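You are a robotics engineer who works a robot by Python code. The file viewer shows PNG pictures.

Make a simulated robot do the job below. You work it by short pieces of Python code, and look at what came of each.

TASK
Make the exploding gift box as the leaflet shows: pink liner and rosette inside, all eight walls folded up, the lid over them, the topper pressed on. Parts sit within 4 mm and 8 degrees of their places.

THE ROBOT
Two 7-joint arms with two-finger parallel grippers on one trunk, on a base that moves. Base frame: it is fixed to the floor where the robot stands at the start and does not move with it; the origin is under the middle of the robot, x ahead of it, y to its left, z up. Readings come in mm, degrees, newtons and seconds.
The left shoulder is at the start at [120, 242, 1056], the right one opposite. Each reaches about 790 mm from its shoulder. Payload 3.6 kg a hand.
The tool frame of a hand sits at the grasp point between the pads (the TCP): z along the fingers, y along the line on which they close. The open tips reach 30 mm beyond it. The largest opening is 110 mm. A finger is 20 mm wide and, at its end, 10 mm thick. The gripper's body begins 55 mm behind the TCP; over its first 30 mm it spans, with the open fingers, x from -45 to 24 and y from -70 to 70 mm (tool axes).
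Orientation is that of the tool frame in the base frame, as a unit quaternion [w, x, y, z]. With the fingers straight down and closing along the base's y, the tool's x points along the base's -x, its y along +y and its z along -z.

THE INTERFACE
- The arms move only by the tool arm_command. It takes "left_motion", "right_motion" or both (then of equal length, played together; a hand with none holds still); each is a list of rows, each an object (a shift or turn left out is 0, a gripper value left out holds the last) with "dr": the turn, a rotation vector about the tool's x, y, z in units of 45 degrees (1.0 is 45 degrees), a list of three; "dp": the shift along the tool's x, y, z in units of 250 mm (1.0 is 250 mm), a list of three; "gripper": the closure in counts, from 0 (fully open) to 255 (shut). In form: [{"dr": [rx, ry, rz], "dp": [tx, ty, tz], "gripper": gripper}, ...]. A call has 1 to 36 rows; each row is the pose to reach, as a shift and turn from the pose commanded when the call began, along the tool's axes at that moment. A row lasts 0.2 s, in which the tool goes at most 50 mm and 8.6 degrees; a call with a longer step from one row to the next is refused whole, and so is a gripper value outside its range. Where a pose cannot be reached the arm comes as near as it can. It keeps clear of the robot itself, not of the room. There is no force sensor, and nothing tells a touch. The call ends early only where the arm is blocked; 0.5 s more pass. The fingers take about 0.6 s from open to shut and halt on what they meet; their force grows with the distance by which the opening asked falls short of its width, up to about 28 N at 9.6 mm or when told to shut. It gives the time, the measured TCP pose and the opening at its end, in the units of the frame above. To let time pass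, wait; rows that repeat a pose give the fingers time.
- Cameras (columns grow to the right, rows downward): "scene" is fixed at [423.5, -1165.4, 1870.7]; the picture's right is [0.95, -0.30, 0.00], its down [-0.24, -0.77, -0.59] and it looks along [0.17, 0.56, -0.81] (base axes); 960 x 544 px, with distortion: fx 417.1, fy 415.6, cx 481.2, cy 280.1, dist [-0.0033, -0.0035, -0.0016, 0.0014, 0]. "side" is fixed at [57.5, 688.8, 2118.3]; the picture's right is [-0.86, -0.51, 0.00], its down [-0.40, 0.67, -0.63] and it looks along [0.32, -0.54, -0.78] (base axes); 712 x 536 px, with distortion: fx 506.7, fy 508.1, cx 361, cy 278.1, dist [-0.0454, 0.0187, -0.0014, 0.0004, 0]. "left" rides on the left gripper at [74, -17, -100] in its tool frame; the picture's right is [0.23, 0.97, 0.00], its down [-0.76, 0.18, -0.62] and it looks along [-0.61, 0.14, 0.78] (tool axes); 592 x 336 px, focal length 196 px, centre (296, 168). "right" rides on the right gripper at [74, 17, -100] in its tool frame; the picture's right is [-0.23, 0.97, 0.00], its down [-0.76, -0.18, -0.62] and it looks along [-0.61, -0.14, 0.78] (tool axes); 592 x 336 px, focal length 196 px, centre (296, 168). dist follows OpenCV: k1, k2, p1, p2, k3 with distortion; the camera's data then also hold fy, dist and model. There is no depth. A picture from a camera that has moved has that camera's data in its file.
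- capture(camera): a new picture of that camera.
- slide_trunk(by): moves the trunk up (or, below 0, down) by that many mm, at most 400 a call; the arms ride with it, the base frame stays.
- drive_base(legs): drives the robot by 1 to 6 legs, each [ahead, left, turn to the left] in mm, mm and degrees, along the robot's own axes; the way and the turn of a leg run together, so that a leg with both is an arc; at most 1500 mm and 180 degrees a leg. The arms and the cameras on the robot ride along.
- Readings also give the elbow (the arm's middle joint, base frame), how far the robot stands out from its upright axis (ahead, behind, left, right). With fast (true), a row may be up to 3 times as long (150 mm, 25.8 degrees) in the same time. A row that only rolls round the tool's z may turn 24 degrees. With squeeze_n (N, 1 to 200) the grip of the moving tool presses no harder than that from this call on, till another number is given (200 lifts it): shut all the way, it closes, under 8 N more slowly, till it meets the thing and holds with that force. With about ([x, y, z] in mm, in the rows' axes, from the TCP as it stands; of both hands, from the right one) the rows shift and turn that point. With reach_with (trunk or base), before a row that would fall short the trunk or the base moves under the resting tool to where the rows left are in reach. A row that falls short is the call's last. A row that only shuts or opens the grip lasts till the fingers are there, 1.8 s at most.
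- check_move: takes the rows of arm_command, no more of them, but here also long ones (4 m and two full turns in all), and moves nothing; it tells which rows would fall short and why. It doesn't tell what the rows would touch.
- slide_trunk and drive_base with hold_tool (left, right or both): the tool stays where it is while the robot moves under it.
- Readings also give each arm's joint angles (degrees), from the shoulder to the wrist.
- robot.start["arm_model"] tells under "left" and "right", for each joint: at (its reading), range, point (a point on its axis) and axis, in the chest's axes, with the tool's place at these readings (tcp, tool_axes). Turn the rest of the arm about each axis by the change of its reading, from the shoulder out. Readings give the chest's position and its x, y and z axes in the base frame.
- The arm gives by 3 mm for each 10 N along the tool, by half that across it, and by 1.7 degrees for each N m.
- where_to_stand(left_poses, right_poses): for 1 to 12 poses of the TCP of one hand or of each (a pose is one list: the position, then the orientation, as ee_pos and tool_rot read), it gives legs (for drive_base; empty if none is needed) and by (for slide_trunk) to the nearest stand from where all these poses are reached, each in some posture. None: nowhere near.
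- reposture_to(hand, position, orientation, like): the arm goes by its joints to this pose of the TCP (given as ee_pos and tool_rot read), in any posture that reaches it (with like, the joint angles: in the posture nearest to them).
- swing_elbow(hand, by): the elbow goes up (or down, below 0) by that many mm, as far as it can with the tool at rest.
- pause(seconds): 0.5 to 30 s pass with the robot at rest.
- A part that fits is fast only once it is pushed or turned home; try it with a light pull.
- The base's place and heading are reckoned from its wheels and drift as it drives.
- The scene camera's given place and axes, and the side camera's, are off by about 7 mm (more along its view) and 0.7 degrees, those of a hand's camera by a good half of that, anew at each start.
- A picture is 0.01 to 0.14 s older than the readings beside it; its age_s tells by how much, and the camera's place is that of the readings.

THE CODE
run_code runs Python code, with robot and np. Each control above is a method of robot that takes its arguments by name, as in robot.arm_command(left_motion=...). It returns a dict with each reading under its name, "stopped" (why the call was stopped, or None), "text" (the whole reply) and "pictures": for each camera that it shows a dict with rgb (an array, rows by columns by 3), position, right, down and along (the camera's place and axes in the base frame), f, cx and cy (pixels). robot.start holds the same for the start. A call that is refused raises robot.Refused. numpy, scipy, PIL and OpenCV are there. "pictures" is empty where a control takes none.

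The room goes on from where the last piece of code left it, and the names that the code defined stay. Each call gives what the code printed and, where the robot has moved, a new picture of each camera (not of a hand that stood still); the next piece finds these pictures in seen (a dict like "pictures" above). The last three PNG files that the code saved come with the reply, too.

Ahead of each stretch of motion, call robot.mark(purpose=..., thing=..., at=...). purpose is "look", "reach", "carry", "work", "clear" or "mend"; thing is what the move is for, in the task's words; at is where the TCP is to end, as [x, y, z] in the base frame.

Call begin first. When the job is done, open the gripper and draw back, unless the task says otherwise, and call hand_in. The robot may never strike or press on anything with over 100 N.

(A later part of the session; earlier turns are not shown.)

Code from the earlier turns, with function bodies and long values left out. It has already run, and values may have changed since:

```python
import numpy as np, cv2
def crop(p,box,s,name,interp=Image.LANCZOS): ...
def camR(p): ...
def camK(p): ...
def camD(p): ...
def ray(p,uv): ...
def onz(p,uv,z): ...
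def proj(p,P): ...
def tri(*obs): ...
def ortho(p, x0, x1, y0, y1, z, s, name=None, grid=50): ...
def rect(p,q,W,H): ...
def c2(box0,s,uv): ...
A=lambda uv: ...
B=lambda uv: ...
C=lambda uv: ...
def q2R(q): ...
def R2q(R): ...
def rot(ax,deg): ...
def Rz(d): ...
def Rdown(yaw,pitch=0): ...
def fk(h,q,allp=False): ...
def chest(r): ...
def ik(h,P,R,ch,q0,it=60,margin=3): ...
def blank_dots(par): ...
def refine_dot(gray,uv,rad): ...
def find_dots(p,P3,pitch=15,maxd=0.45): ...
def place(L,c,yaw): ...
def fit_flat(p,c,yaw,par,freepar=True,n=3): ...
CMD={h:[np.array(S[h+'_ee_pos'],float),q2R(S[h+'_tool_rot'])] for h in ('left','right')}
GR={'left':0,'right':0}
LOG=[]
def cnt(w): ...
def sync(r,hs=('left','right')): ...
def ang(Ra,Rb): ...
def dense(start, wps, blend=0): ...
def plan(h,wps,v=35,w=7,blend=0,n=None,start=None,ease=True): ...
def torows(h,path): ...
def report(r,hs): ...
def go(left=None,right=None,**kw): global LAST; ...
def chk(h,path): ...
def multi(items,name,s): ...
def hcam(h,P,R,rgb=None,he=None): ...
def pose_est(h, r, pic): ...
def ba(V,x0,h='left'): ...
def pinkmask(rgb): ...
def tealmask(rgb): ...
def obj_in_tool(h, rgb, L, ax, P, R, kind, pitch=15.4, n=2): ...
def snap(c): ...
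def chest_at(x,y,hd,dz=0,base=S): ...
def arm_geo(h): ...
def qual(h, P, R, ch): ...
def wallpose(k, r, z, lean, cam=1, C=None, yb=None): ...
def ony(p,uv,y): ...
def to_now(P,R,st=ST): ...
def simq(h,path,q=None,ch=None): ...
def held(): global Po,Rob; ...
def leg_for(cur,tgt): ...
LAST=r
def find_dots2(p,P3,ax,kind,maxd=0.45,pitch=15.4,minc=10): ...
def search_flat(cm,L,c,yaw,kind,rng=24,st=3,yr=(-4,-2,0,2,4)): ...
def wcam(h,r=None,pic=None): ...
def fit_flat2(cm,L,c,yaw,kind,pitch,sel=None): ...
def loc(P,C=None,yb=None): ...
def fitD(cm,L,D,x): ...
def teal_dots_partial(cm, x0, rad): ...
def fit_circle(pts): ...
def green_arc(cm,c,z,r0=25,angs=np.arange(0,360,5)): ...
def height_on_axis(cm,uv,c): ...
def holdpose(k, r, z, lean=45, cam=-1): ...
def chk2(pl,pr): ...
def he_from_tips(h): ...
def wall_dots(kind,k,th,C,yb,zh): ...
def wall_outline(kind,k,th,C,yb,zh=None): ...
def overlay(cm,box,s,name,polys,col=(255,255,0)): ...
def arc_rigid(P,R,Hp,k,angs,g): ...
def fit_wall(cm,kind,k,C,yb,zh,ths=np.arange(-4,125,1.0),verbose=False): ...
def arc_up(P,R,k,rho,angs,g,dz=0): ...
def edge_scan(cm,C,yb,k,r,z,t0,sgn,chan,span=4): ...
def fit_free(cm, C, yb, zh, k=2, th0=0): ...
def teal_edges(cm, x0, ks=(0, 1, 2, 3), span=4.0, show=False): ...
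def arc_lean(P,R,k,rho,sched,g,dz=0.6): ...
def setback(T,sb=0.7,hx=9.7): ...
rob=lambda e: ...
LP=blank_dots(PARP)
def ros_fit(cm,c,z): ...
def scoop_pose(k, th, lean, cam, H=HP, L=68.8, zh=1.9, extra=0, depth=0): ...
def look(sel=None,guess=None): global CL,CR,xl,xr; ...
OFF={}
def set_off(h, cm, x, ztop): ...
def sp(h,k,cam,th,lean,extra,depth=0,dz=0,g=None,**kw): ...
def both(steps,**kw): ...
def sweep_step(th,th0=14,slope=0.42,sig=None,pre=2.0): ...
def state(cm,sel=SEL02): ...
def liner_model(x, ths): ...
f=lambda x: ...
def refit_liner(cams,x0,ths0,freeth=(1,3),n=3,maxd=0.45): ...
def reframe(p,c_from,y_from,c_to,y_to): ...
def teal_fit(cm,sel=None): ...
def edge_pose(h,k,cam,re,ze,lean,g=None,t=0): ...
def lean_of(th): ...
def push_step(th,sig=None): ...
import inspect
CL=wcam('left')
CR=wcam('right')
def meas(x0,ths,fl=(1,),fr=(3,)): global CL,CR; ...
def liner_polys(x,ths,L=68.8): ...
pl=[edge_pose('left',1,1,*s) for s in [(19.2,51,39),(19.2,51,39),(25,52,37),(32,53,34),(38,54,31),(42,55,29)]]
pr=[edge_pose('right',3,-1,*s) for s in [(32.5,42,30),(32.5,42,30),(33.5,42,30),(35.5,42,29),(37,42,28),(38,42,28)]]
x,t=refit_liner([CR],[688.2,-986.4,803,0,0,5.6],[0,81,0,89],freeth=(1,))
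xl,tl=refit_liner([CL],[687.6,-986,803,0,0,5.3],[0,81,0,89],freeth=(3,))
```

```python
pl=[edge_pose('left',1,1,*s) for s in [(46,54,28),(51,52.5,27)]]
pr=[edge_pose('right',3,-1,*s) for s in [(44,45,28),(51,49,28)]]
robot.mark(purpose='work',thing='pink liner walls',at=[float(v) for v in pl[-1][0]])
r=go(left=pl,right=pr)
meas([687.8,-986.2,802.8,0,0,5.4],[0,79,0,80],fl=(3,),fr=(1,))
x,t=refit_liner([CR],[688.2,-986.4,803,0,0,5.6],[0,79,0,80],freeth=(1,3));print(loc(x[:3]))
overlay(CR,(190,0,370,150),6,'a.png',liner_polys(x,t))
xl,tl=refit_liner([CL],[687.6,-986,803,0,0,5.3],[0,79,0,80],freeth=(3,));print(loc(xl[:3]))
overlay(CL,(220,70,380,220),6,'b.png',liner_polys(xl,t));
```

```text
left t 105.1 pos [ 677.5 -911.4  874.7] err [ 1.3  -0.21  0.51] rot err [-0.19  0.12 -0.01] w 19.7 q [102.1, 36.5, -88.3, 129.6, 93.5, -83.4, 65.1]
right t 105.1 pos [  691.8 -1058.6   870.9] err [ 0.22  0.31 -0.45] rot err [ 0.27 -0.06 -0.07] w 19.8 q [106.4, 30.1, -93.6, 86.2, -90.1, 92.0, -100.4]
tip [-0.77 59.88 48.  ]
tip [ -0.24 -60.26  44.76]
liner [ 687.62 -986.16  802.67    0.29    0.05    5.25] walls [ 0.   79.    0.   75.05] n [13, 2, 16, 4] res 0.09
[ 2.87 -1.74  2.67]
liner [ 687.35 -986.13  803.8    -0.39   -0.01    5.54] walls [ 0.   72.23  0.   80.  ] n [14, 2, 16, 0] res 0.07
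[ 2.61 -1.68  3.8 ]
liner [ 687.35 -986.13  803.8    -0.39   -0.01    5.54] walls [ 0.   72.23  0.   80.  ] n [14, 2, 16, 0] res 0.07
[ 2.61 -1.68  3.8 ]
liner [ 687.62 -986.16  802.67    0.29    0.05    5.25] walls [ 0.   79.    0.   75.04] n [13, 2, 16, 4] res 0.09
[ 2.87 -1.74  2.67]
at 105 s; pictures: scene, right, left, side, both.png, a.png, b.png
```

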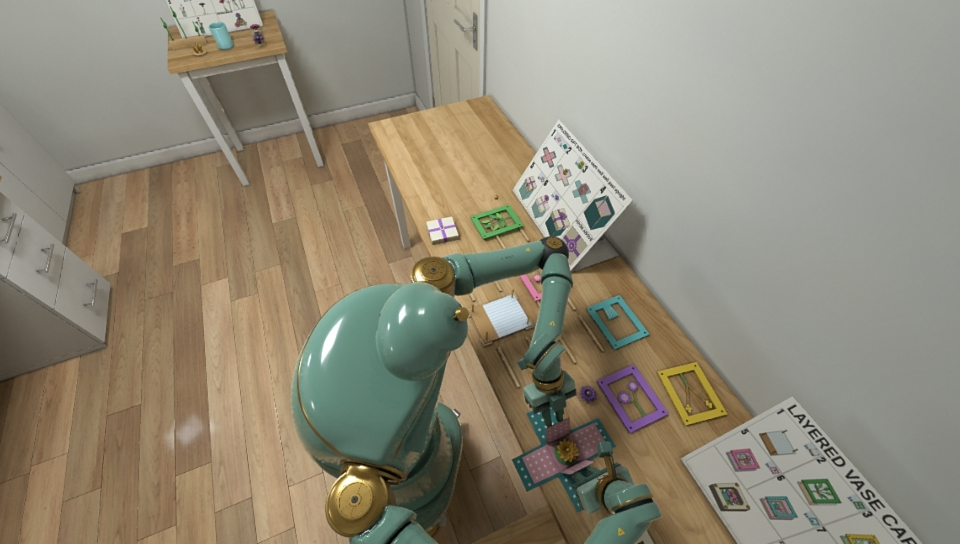

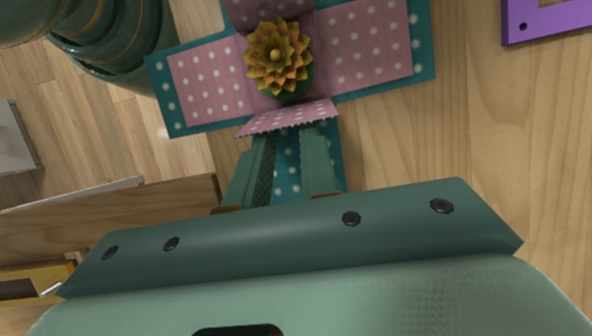

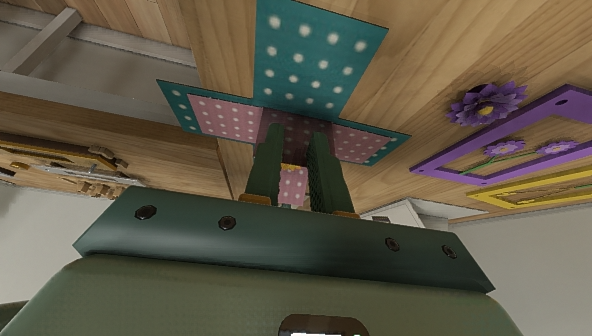

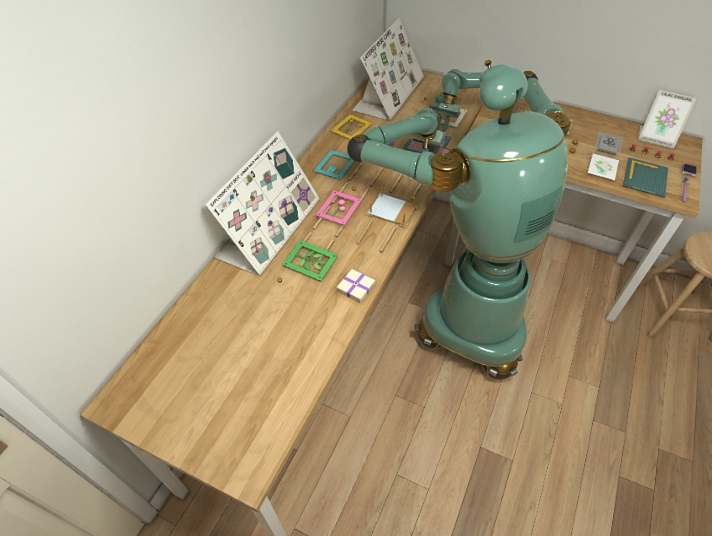

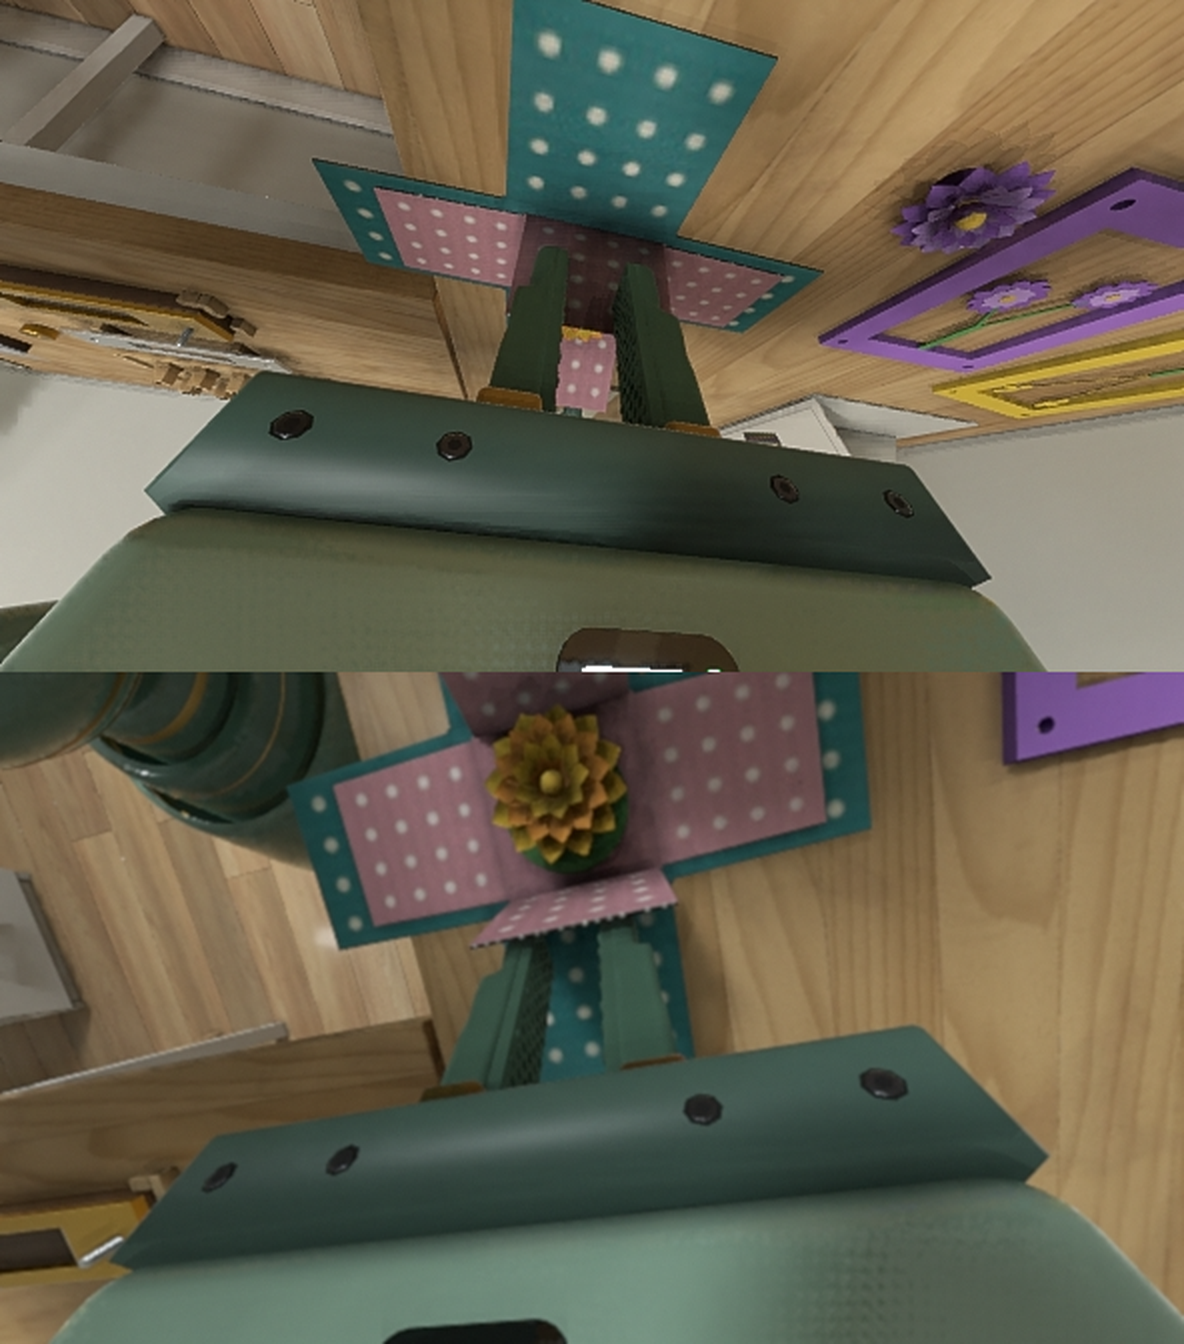

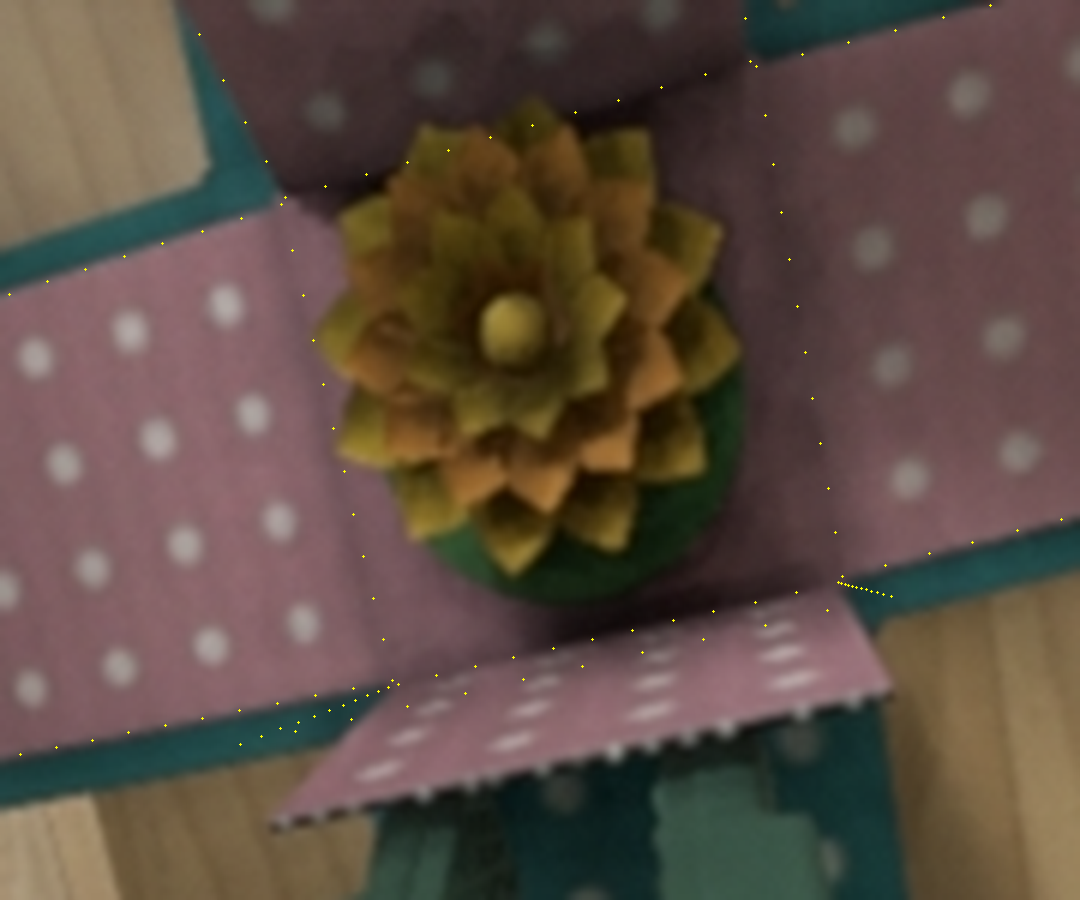

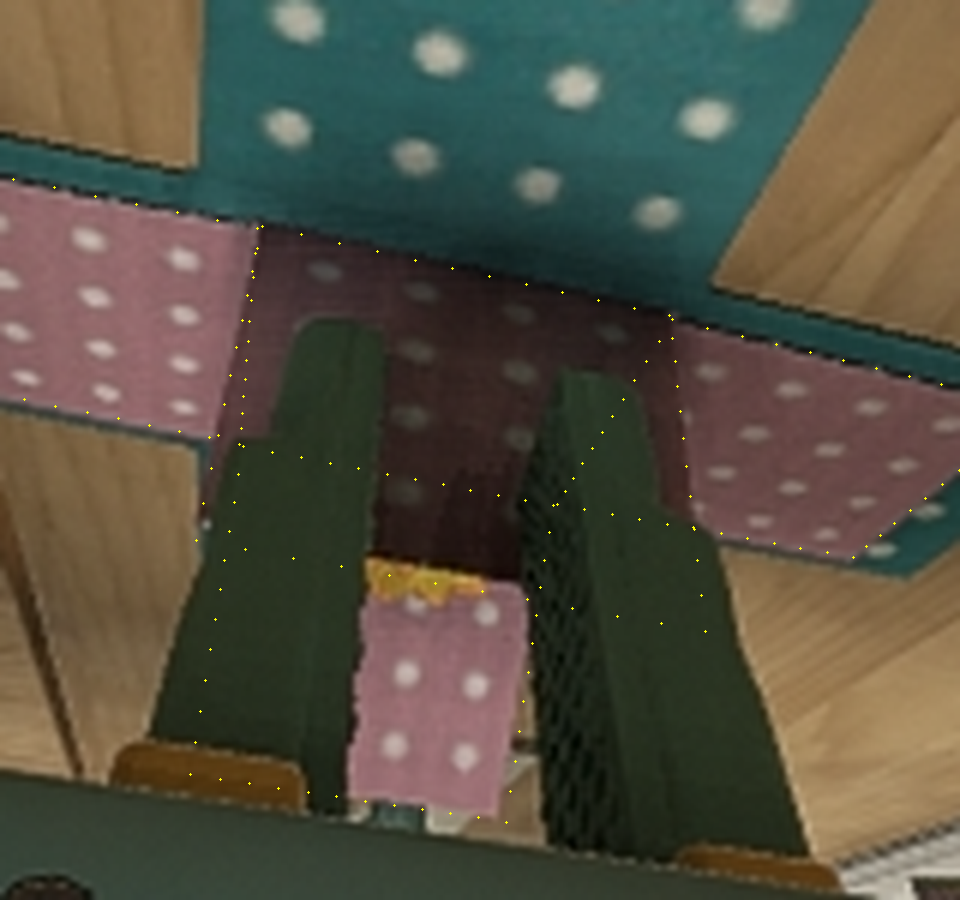

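```python
pl=[edge_pose('left',1,1,*s) for s in [(55,51.5,27),(59,50,27)]]
pr=[edge_pose('right',3,-1,*s) for s in [(56,49.5,28),(61,49.5,28)]]
robot.mark(purpose='work',thing='pink liner walls',at=[float(v) for v in pl[-1][0]])
r=go(left=pl,right=pr)
meas([687.6,-986.2,802.8,0,0,5.4],[0,68,0,69],fl=(3,),fr=(3,))
x,t=refit_liner([CR],[687.6,-986.2,803,0,0,5.6],[0,68,0,69],freeth=(1,3));print(loc(x[:3]))
overlay(CR,(190,0,370,150),6,'a.png',liner_polys(x,t))
xl,tl=refit_liner([CL],[687.6,-986,803,0,0,5.3],[0,68,0,69],freeth=(3,));print(loc(xl[:3]))
overlay(CL,(220,70,380,220),6,'b.png',liner_polys(xl,t));
```

```text
left t 106.0 pos [ 675.1 -903.8  873.6] err [-0.35 -0.57  1.91] rot err [-0.19 -0.04  0.03] w 19.7 q [101.7, 37.7, -88.6, 131.2, 92.8, -83.4, 65.5]
right t 106.0 pos [  691.6 -1069.    869.3] err [-0.92 -0.13 -2.55] rot err [ 0.35  0.02 -0.05] w 19.8 q [106.7, 30.6, -93.9, 84.9, -89.9, 92.9, -102.5]
tip [-2.18 67.25 46.18]
tip [ -1.01 -71.11  43.67]
liner [ 687.68 -986.86  803.59    0.4    -0.06    5.44] walls [ 0.   68.    0.   71.97] n [12, 0, 16, 4] res 0.08
[ 2.86 -2.44  3.59]
liner [ 686.35 -986.9   802.1     0.04    0.02    5.58] walls [ 0.   68.    0.   70.76] n [11, 0, 16, 13] res 0.1
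[ 1.54 -2.36  2.1 ]
liner [ 686.35 -986.9   802.1     0.04    0.02    5.58] walls [ 0.   68.    0.   70.76] n [11, 0, 16, 13] res 0.1
[ 1.54 -2.36  2.1 ]
liner [ 687.68 -986.86  803.59    0.4    -0.05    5.43] walls [ 0.   68.    0.   71.98] n [12, 0, 16, 4] res 0.08
[ 2.86 -2.44  3.59]
at 106 s; pictures: scene, right, left, side, both.png, a.png, b.png
```

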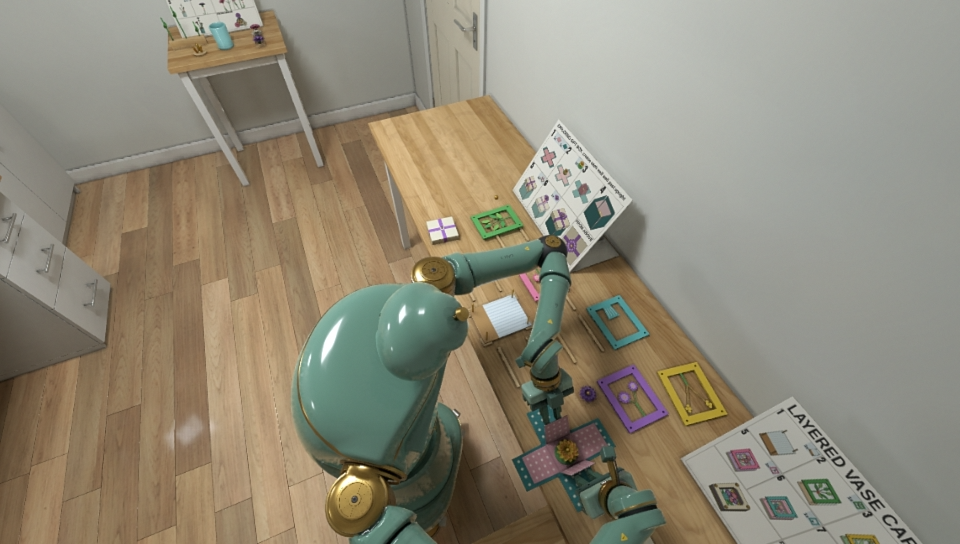

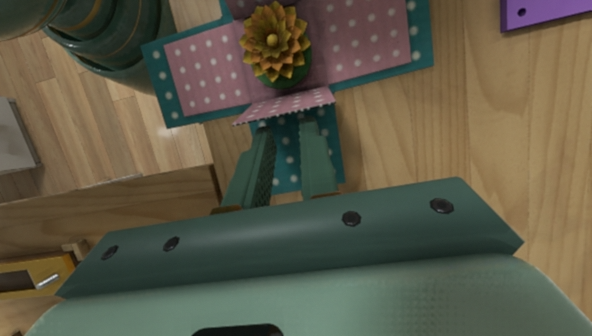

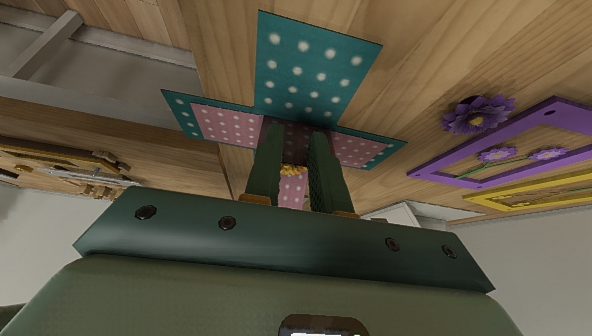

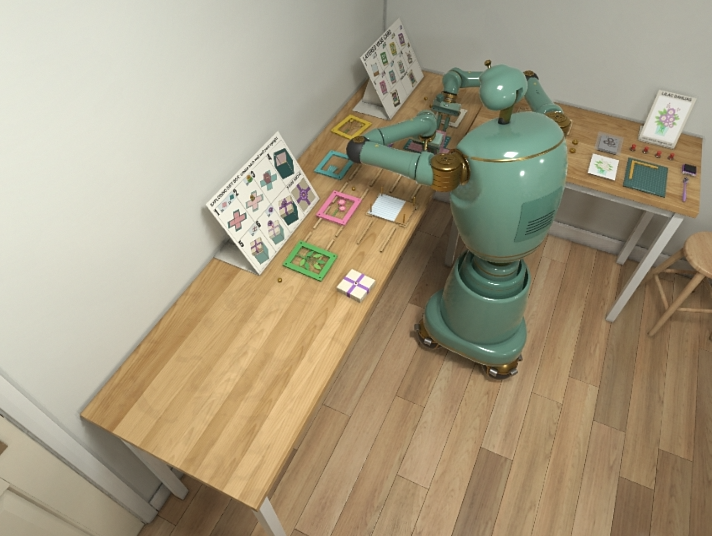

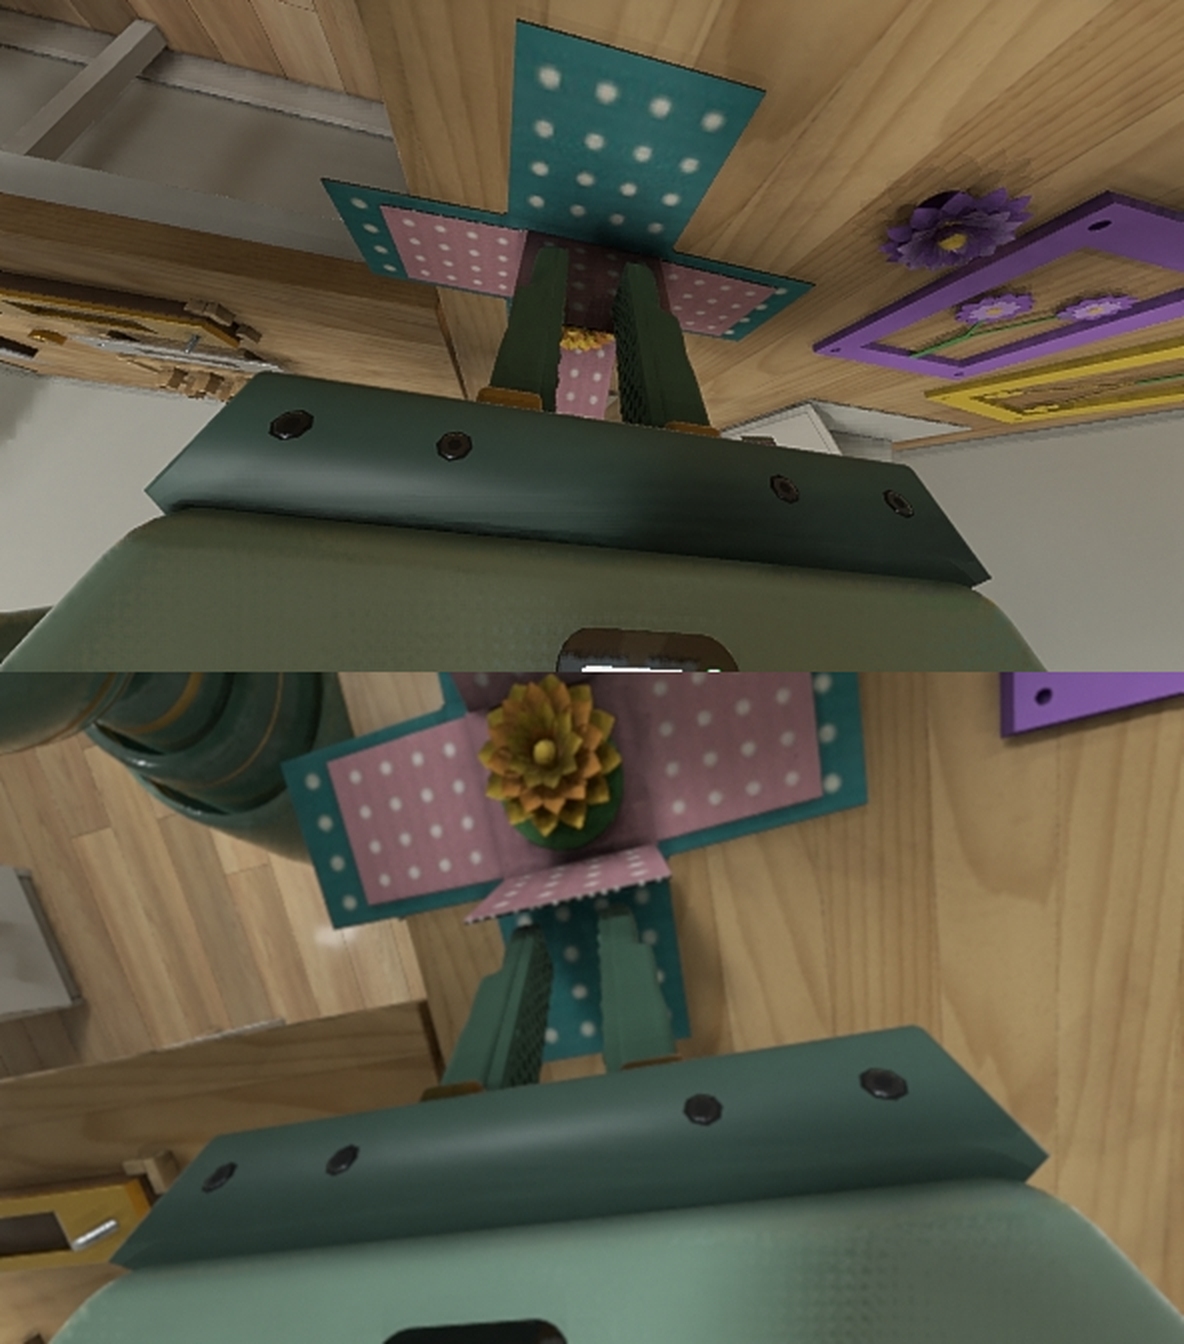

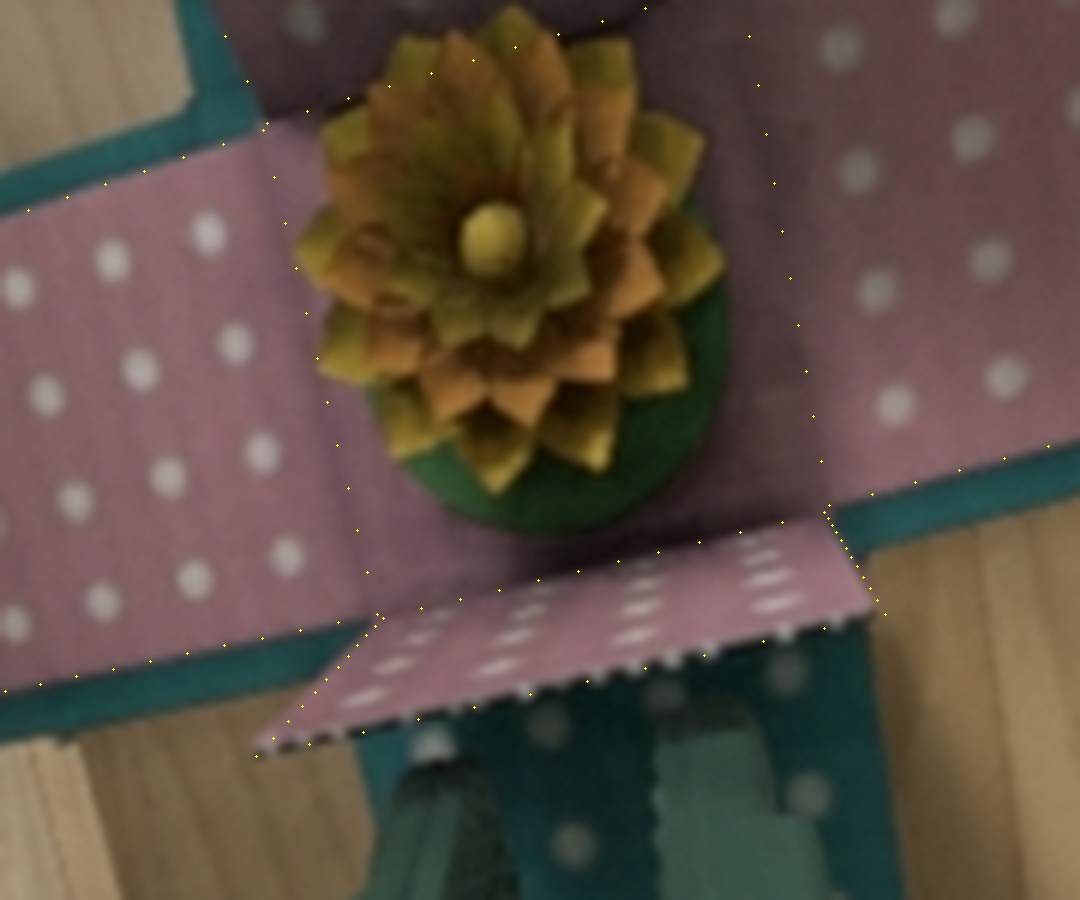

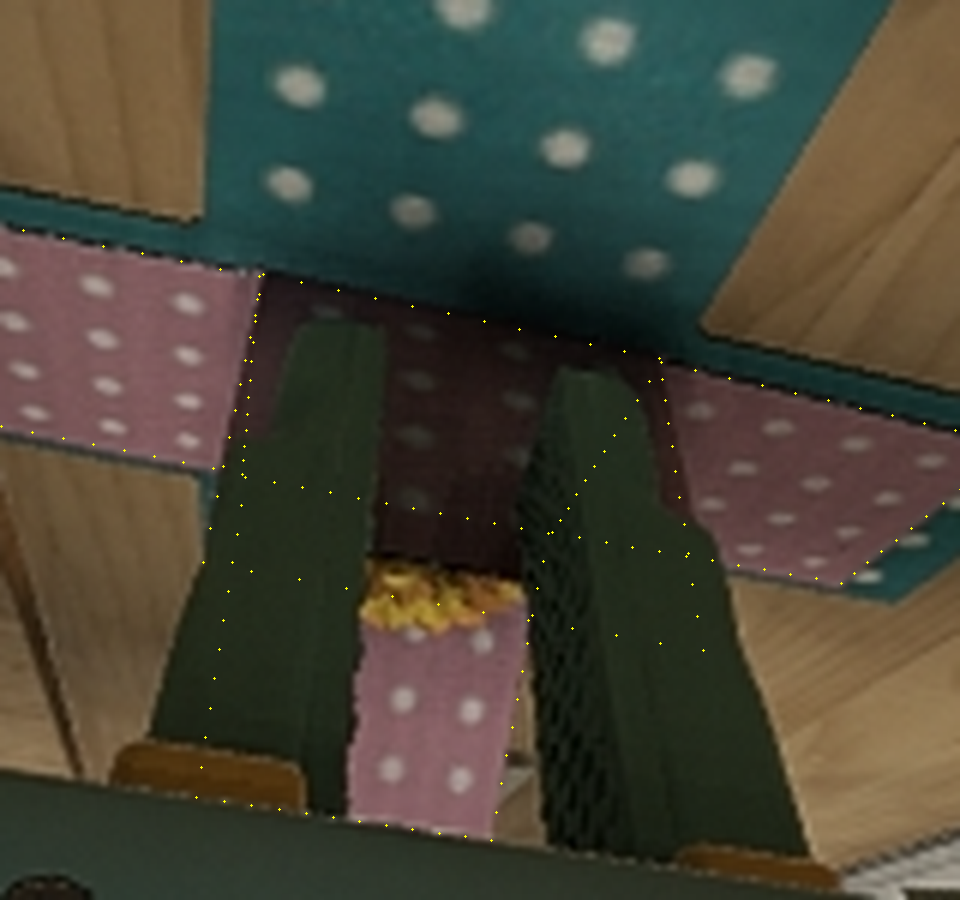

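```python
for t in (18,25,35,45,55,65,75,85,95,105): print(sweep_step(t))
print(LOG[-1].keys())
from scipy.spatial.transform import Rotation as Ro
for i,r in enumerate(LOG):
    if i<len(LOG)-22: continue
    try:
        out=[]
        for h in ('left','right'):
            P,R=pose_est(h,r,r['pictures'][h]) if h in r['pictures'] else (None,None)
            if P is not None: out.append((h,np.round(loc(P+30*R[:,2]),1),round(np.degrees(np.arccos(-R[2,2])),1)))
        print(i,r.get('time'),out)
    except Exception as e: print(i,e)
```

```text
(18, 1.68, np.float64(2.0), np.float64(0.0))
(25, 4.62, np.float64(2.0), np.float64(0.0))
(35, 8.82, np.float64(2.0), np.float64(1.25))
(45, 13.02, np.float64(1.2), np.float64(2.5))
(55, 17.22, np.float64(0.3999999999999999), np.float64(4.833333333333334))
(65, 21.419999999999998, np.float64(0.0), np.float64(7.0))
(75, 25.619999999999997, np.float64(9.0), 0)
(85, 29.82, np.float64(11.0), 0)
(95, 34.019999999999996, np.float64(12.75), 0)
(105, 38.22, np.float64(14.25), 0)
dict_keys(['stopped', 'text', 'time', 'left_ee_pos', 'left_tool_rot', 'left_width', 'left_joint angles', 'left_elbow', 'right_ee_pos', 'right_tool_rot', 'right_width', 'right_joint angles', 'right_elbow', "left joints allow a turn about the tool's z of", "right joints allow a turn about the tool's z of", 'trunk travel left (down, up)', 'robot x, y, heading', 'stands out', 'chest position', 'chest axes', 'pictures'])
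32 71.0 []
33 71.7 []
34 72.6 []
35 74.7 []
36 76.6 []
37 80.4 []
38 81.6 []
39 83.1 []
40 84.8 []
41 85.7 []
42 87.0 []
43 89.6 []
44 91.5 []
45 93.0 []
46 95.4 []
47 97.6 []
48 99.2 []
49 100.9 []
50 102.5 []
51 104.3 []
52 105.1 []
53 106.0 []
at 106 s; pictures: none, as the robot has not moved
```

```python
for i in range(41,54):
    r=LOG[i];out=[]
    for h in ('left','right'):
        q=r[h+'_tool_rot'];R=Ro.from_quat([q[1],q[2],q[3],q[0]]).as_matrix();P=np.array(r[h+'_ee_pos'])
        out.append((h,np.round(loc(P+30*R[:,2]),1).tolist(),round(float(np.degrees(np.arccos(min(1,-R[2,2])))),1)))
    print(i,r['time'],out,list(r['pictures']))
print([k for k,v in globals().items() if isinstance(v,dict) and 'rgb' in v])
```

```text
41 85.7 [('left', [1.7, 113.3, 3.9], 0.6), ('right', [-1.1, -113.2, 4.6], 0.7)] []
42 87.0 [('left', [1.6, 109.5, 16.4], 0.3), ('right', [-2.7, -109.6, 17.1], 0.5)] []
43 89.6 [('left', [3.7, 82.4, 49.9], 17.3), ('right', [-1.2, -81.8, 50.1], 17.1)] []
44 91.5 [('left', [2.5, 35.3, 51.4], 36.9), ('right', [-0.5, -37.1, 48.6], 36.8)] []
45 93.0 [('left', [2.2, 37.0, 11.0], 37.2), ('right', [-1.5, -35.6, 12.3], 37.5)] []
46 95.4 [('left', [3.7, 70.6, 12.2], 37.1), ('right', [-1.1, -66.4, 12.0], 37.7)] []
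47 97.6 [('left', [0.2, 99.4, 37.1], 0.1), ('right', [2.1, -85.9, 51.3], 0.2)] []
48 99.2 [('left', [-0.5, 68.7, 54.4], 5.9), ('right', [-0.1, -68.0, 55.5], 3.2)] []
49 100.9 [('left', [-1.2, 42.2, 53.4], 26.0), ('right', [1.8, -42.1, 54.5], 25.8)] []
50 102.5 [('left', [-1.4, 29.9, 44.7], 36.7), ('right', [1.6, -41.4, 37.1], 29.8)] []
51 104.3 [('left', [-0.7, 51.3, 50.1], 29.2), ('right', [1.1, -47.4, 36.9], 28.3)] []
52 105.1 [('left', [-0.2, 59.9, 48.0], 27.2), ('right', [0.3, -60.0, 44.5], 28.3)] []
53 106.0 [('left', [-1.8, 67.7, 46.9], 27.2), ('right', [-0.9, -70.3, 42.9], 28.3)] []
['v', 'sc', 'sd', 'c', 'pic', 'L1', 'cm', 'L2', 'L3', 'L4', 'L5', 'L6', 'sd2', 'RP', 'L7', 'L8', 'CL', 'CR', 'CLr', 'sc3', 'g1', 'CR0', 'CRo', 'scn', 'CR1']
at 106 s; pictures: none, as the robot has not moved
```

```python
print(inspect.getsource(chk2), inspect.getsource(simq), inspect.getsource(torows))
C0=np.array([684.4,-986.8,800.]);YB=5.6
def swing(h,k0,k1,cam,r0,z0,l0,r1,z1,n=14,rmid=112,zmid=35,g=None):
    out=[]
    s=np.cumsum(np.r_[0.5,np.ones(n-2),0.5]);s/=s[-1]
    for t in s:
        k=k0+(k1-k0)*np.interp(t,[0,0.08,0.92,1],[0,0.02,0.98,1])
        r=np.interp(t,[0,0.3,0.8,1],[r0,rmid,rmid+3,r1]);z=np.interp(t,[0,0.3,0.7,1],[z0,zmid+8,zmid,z1]);l=np.interp(t,[0,0.9,1],[l0,0,0])
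        P,R=wallpose(k,r,z,-l,cam);out.append((P+OFF[h]*(1-t),R,GR[h] if g is None else g))
    return out
pl=swing('left',1,0,1,69,46,27,118.5,7,n=15);pr=swing('right',3,2,-1,68,44.5,28,112.5,7,n=15)
print(chk2(pl,pr))
HANDS=[('left',0,1),('right',2,-1)]
st=[push_step(t,12) for t in (20,45,60,70,80,90,100,108)]
pp=both(st)
print(chk2(pl+pp['left'],pr+pp['right']))
print(LAST['trunk travel left (down, up)'],LAST['chest position'])
print([ (j['range']) for j in robot.start['arm_model']['right']['joints']] if 'joints' in robot.start['arm_model']['right'] else robot.start['arm_model']['right'])
```

```text
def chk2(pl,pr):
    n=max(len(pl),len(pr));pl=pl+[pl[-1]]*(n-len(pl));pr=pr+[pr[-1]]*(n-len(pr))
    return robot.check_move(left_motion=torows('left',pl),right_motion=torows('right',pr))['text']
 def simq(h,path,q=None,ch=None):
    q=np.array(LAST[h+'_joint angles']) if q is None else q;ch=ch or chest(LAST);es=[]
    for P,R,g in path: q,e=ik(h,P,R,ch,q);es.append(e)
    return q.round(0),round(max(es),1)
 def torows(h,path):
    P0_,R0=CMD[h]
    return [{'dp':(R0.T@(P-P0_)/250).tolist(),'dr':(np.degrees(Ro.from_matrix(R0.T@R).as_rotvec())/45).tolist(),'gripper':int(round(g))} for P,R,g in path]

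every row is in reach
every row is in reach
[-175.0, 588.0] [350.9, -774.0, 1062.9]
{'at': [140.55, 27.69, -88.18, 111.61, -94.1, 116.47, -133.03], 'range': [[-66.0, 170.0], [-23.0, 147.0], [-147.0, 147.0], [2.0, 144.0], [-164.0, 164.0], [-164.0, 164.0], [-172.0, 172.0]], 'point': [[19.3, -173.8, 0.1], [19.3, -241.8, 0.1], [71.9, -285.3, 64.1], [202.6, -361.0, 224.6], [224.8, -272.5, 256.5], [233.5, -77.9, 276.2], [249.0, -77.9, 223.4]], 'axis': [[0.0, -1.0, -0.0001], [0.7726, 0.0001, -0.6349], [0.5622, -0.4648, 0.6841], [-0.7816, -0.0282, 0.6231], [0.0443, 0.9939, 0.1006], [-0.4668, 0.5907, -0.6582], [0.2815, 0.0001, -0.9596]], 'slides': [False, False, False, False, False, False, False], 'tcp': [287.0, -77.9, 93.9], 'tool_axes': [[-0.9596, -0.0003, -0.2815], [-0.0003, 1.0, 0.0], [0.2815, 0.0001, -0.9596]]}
at 106 s; pictures: scene, side
```

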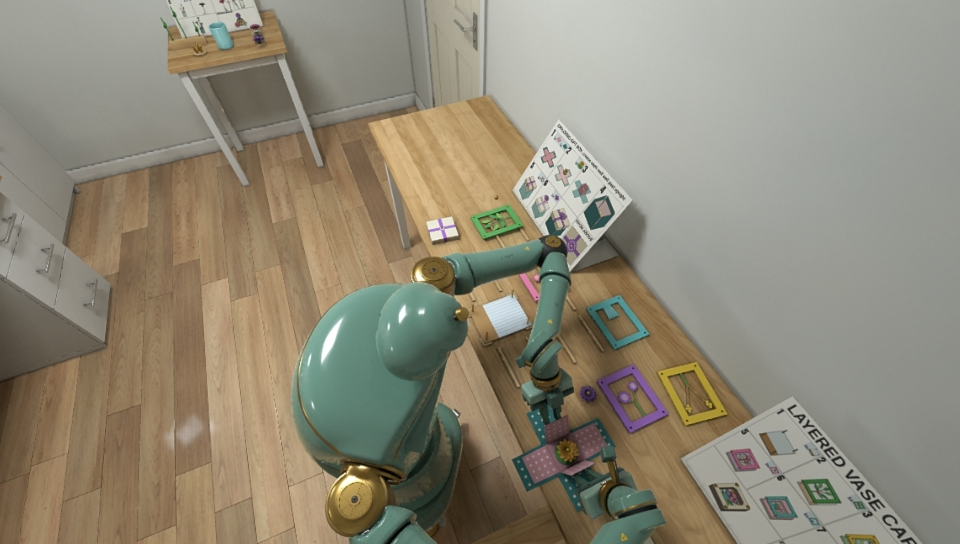

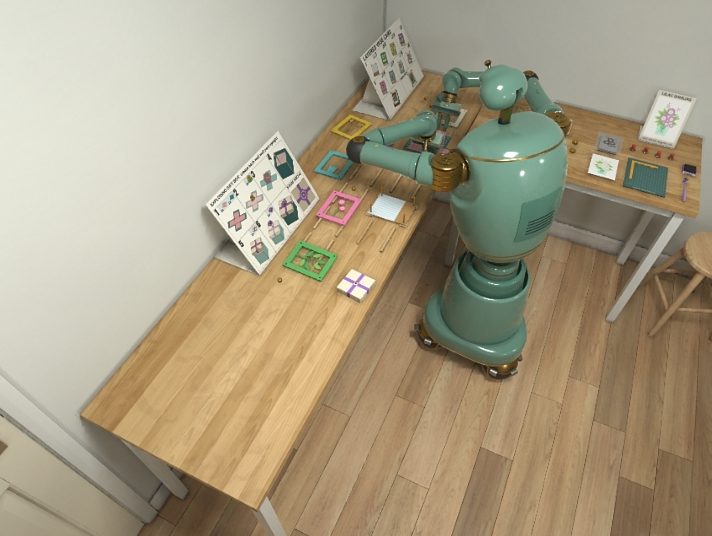

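```python
print(simq('left',pl),simq('right',pl and pr))
print(simq('left',pl+pp['left']),simq('right',pr+pp['right']))
robot.mark(purpose='reach',thing='pink liner walls',at=[float(v) for v in pl[-1][0]])
r=go(left=pl,right=pr)
meas([687.5,-986.3,802.6,0,0,5.45],[0,67,0,71],fl=(1,3),fr=(1,3))
print(teal_fit(CL),teal_fit(CR))
```

```text
(array([  99.,   14.,  -84.,   75.,  119., -113.,  -47.]), 0.1) (array([ 107.,   30.,  -97.,  126., -125.,  101.,   29.]), 0.2)
(array([  95.,   12.,  -77.,   64.,  156., -118.,  -51.]), 0.1) (array([ 103.,   37.,  -96.,  137., -161.,   85.,   49.]), 0.2)
left t 109.4 pos [ 802.4 -976.3  838.5] err [ 0.07 -1.06  1.5 ] rot err [0.11 0.01 0.02] w 19.7 q [98.8, 13.7, -83.4, 75.3, 119.1, -113.6, -46.3]
right t 109.4 pos [ 573.  -996.7  836.4] err [ 0.56  1.08 -0.6 ] rot err [-0.12  0.11  0.13] w 19.8 q [107.4, 29.5, -97.0, 125.6, -124.6, 101.6, 29.3]
tip [118.45  -0.34   8.35]
tip [-112.32    0.31    7.09]
liner [ 685.45 -986.26  801.56   -0.23    0.21    5.27] walls [ 0. 67.  0. 71.] n [5, 0, 0, 0] res 0.03
[1.1  0.44 1.56]
liner [ 687.2  -985.5   802.54   -0.23    0.74    5.67] walls [ 0. 67.  0. 71.] n [0, 0, 13, 0] res 0.08
[2.92 1.02 2.54]
None (array([ 683.88, -986.58,  801.77,    5.86]), 3, 0.042)
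at 109 s; pictures: scene, right, left, side, both.png
```

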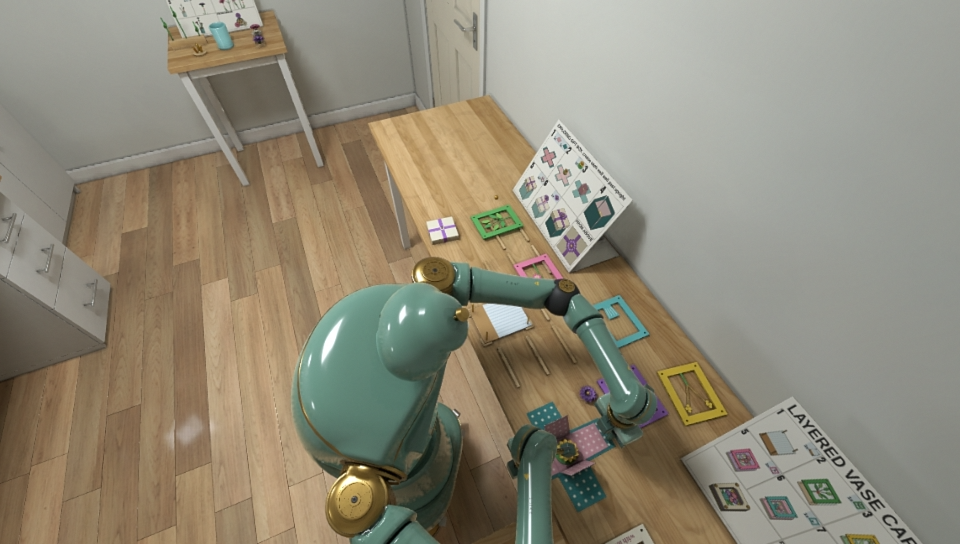

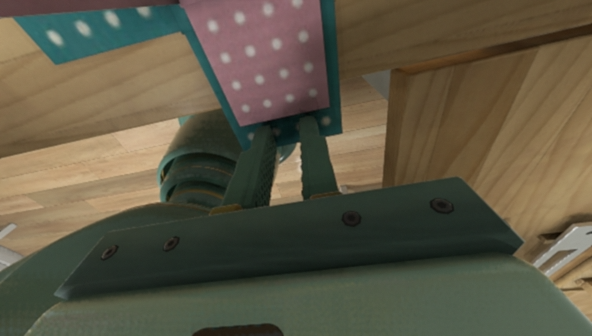

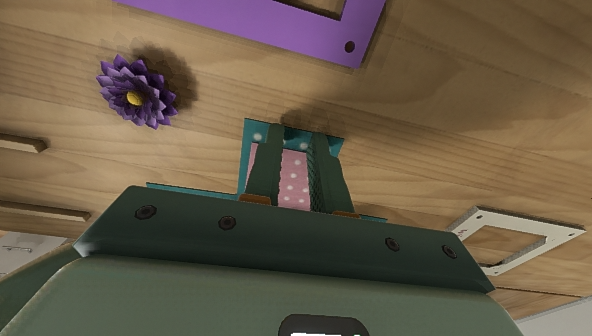

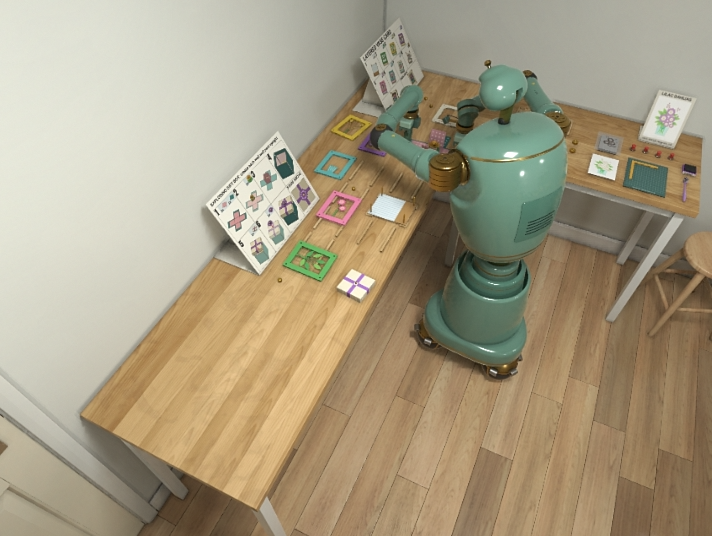

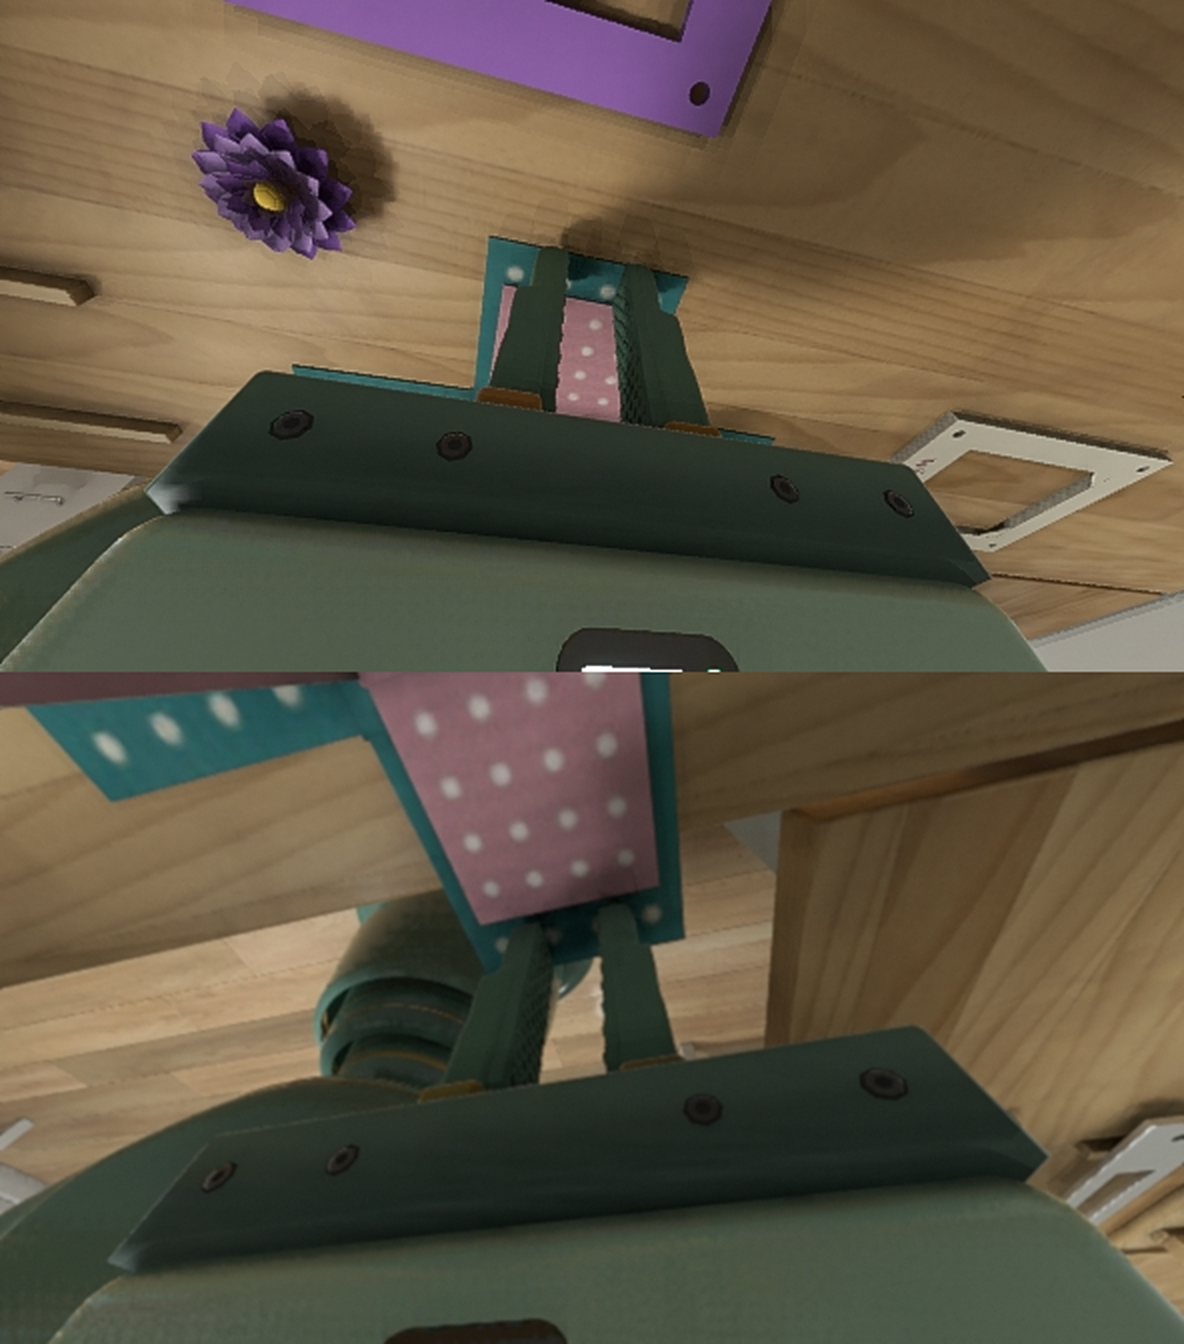

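```python
for h,cm,k in (('left',CL,0),('right',CR,2)):
    for rep in range(3):
        cm=wcam(h)
        f=fit_flat2(cm,LP,np.array([687.0,-986.0,802.5]),5.45,'pink',15.4)
        print(h,f,'tip rel',loc(cm['tcp']+30*cm['R'][:,2],f[0][:3],f[0][3]),'tilt',np.degrees(cm['R'][:2,2]))
    print('cmd tip',loc(CMD[h][0]+30*CMD[h][1][:,2]))
x=np.array([687.2,-986.0,802.5,0,0,5.45])
fl=fit_flat2(CL,LP,np.array([687.0,-986.0,802.5]),5.45,'pink',15.4)[0];fr=fit_flat2(CR,LP,np.array([687.0,-986.0,802.5]),5.45,'pink',15.4)[0]
overlay(CL,(230,105,360,220),8,'a.png',liner_polys(np.r_[fl[:3],0,0,fl[3]],[0,67,0,71]))
overlay(CR,(170,0,360,160),6,'b.png',liner_polys(np.r_[fr[:3],0,0,fr[3]],[0,67,0,71]));
```

```text
left (array([ 685.82, -986.13,  801.77,    5.28]), 5, 0.035) tip rel [116.98  -0.22   6.58] tilt [-0.03  0.09]
left (array([ 685.9 , -986.13,  801.87,    5.31]), 5, 0.038) tip rel [116.9   -0.26   6.49] tilt [-0.03  0.09]
left (array([ 685.88, -986.1 ,  801.85,    5.26]), 5, 0.027) tip rel [116.91  -0.21   6.5 ] tilt [-0.03  0.09]
cmd tip [118.5   0.    7. ]
right (array([ 687.21, -985.65,  803.57,    5.57]), 13, 0.092) tip rel [-115.22   -0.62    3.52] tilt [-0.07 -0.05]
right (array([ 687.2 , -985.63,  803.56,    5.58]), 13, 0.113) tip rel [-115.22   -0.62    3.53] tilt [-0.07 -0.05]
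right (array([ 687.21, -985.64,  803.54,    5.57]), 13, 0.086) tip rel [-115.22   -0.62    3.55] tilt [-0.07 -0.05]
cmd tip [-112.5    0.     7. ]
at 109 s; pictures: a.png, b.png
```

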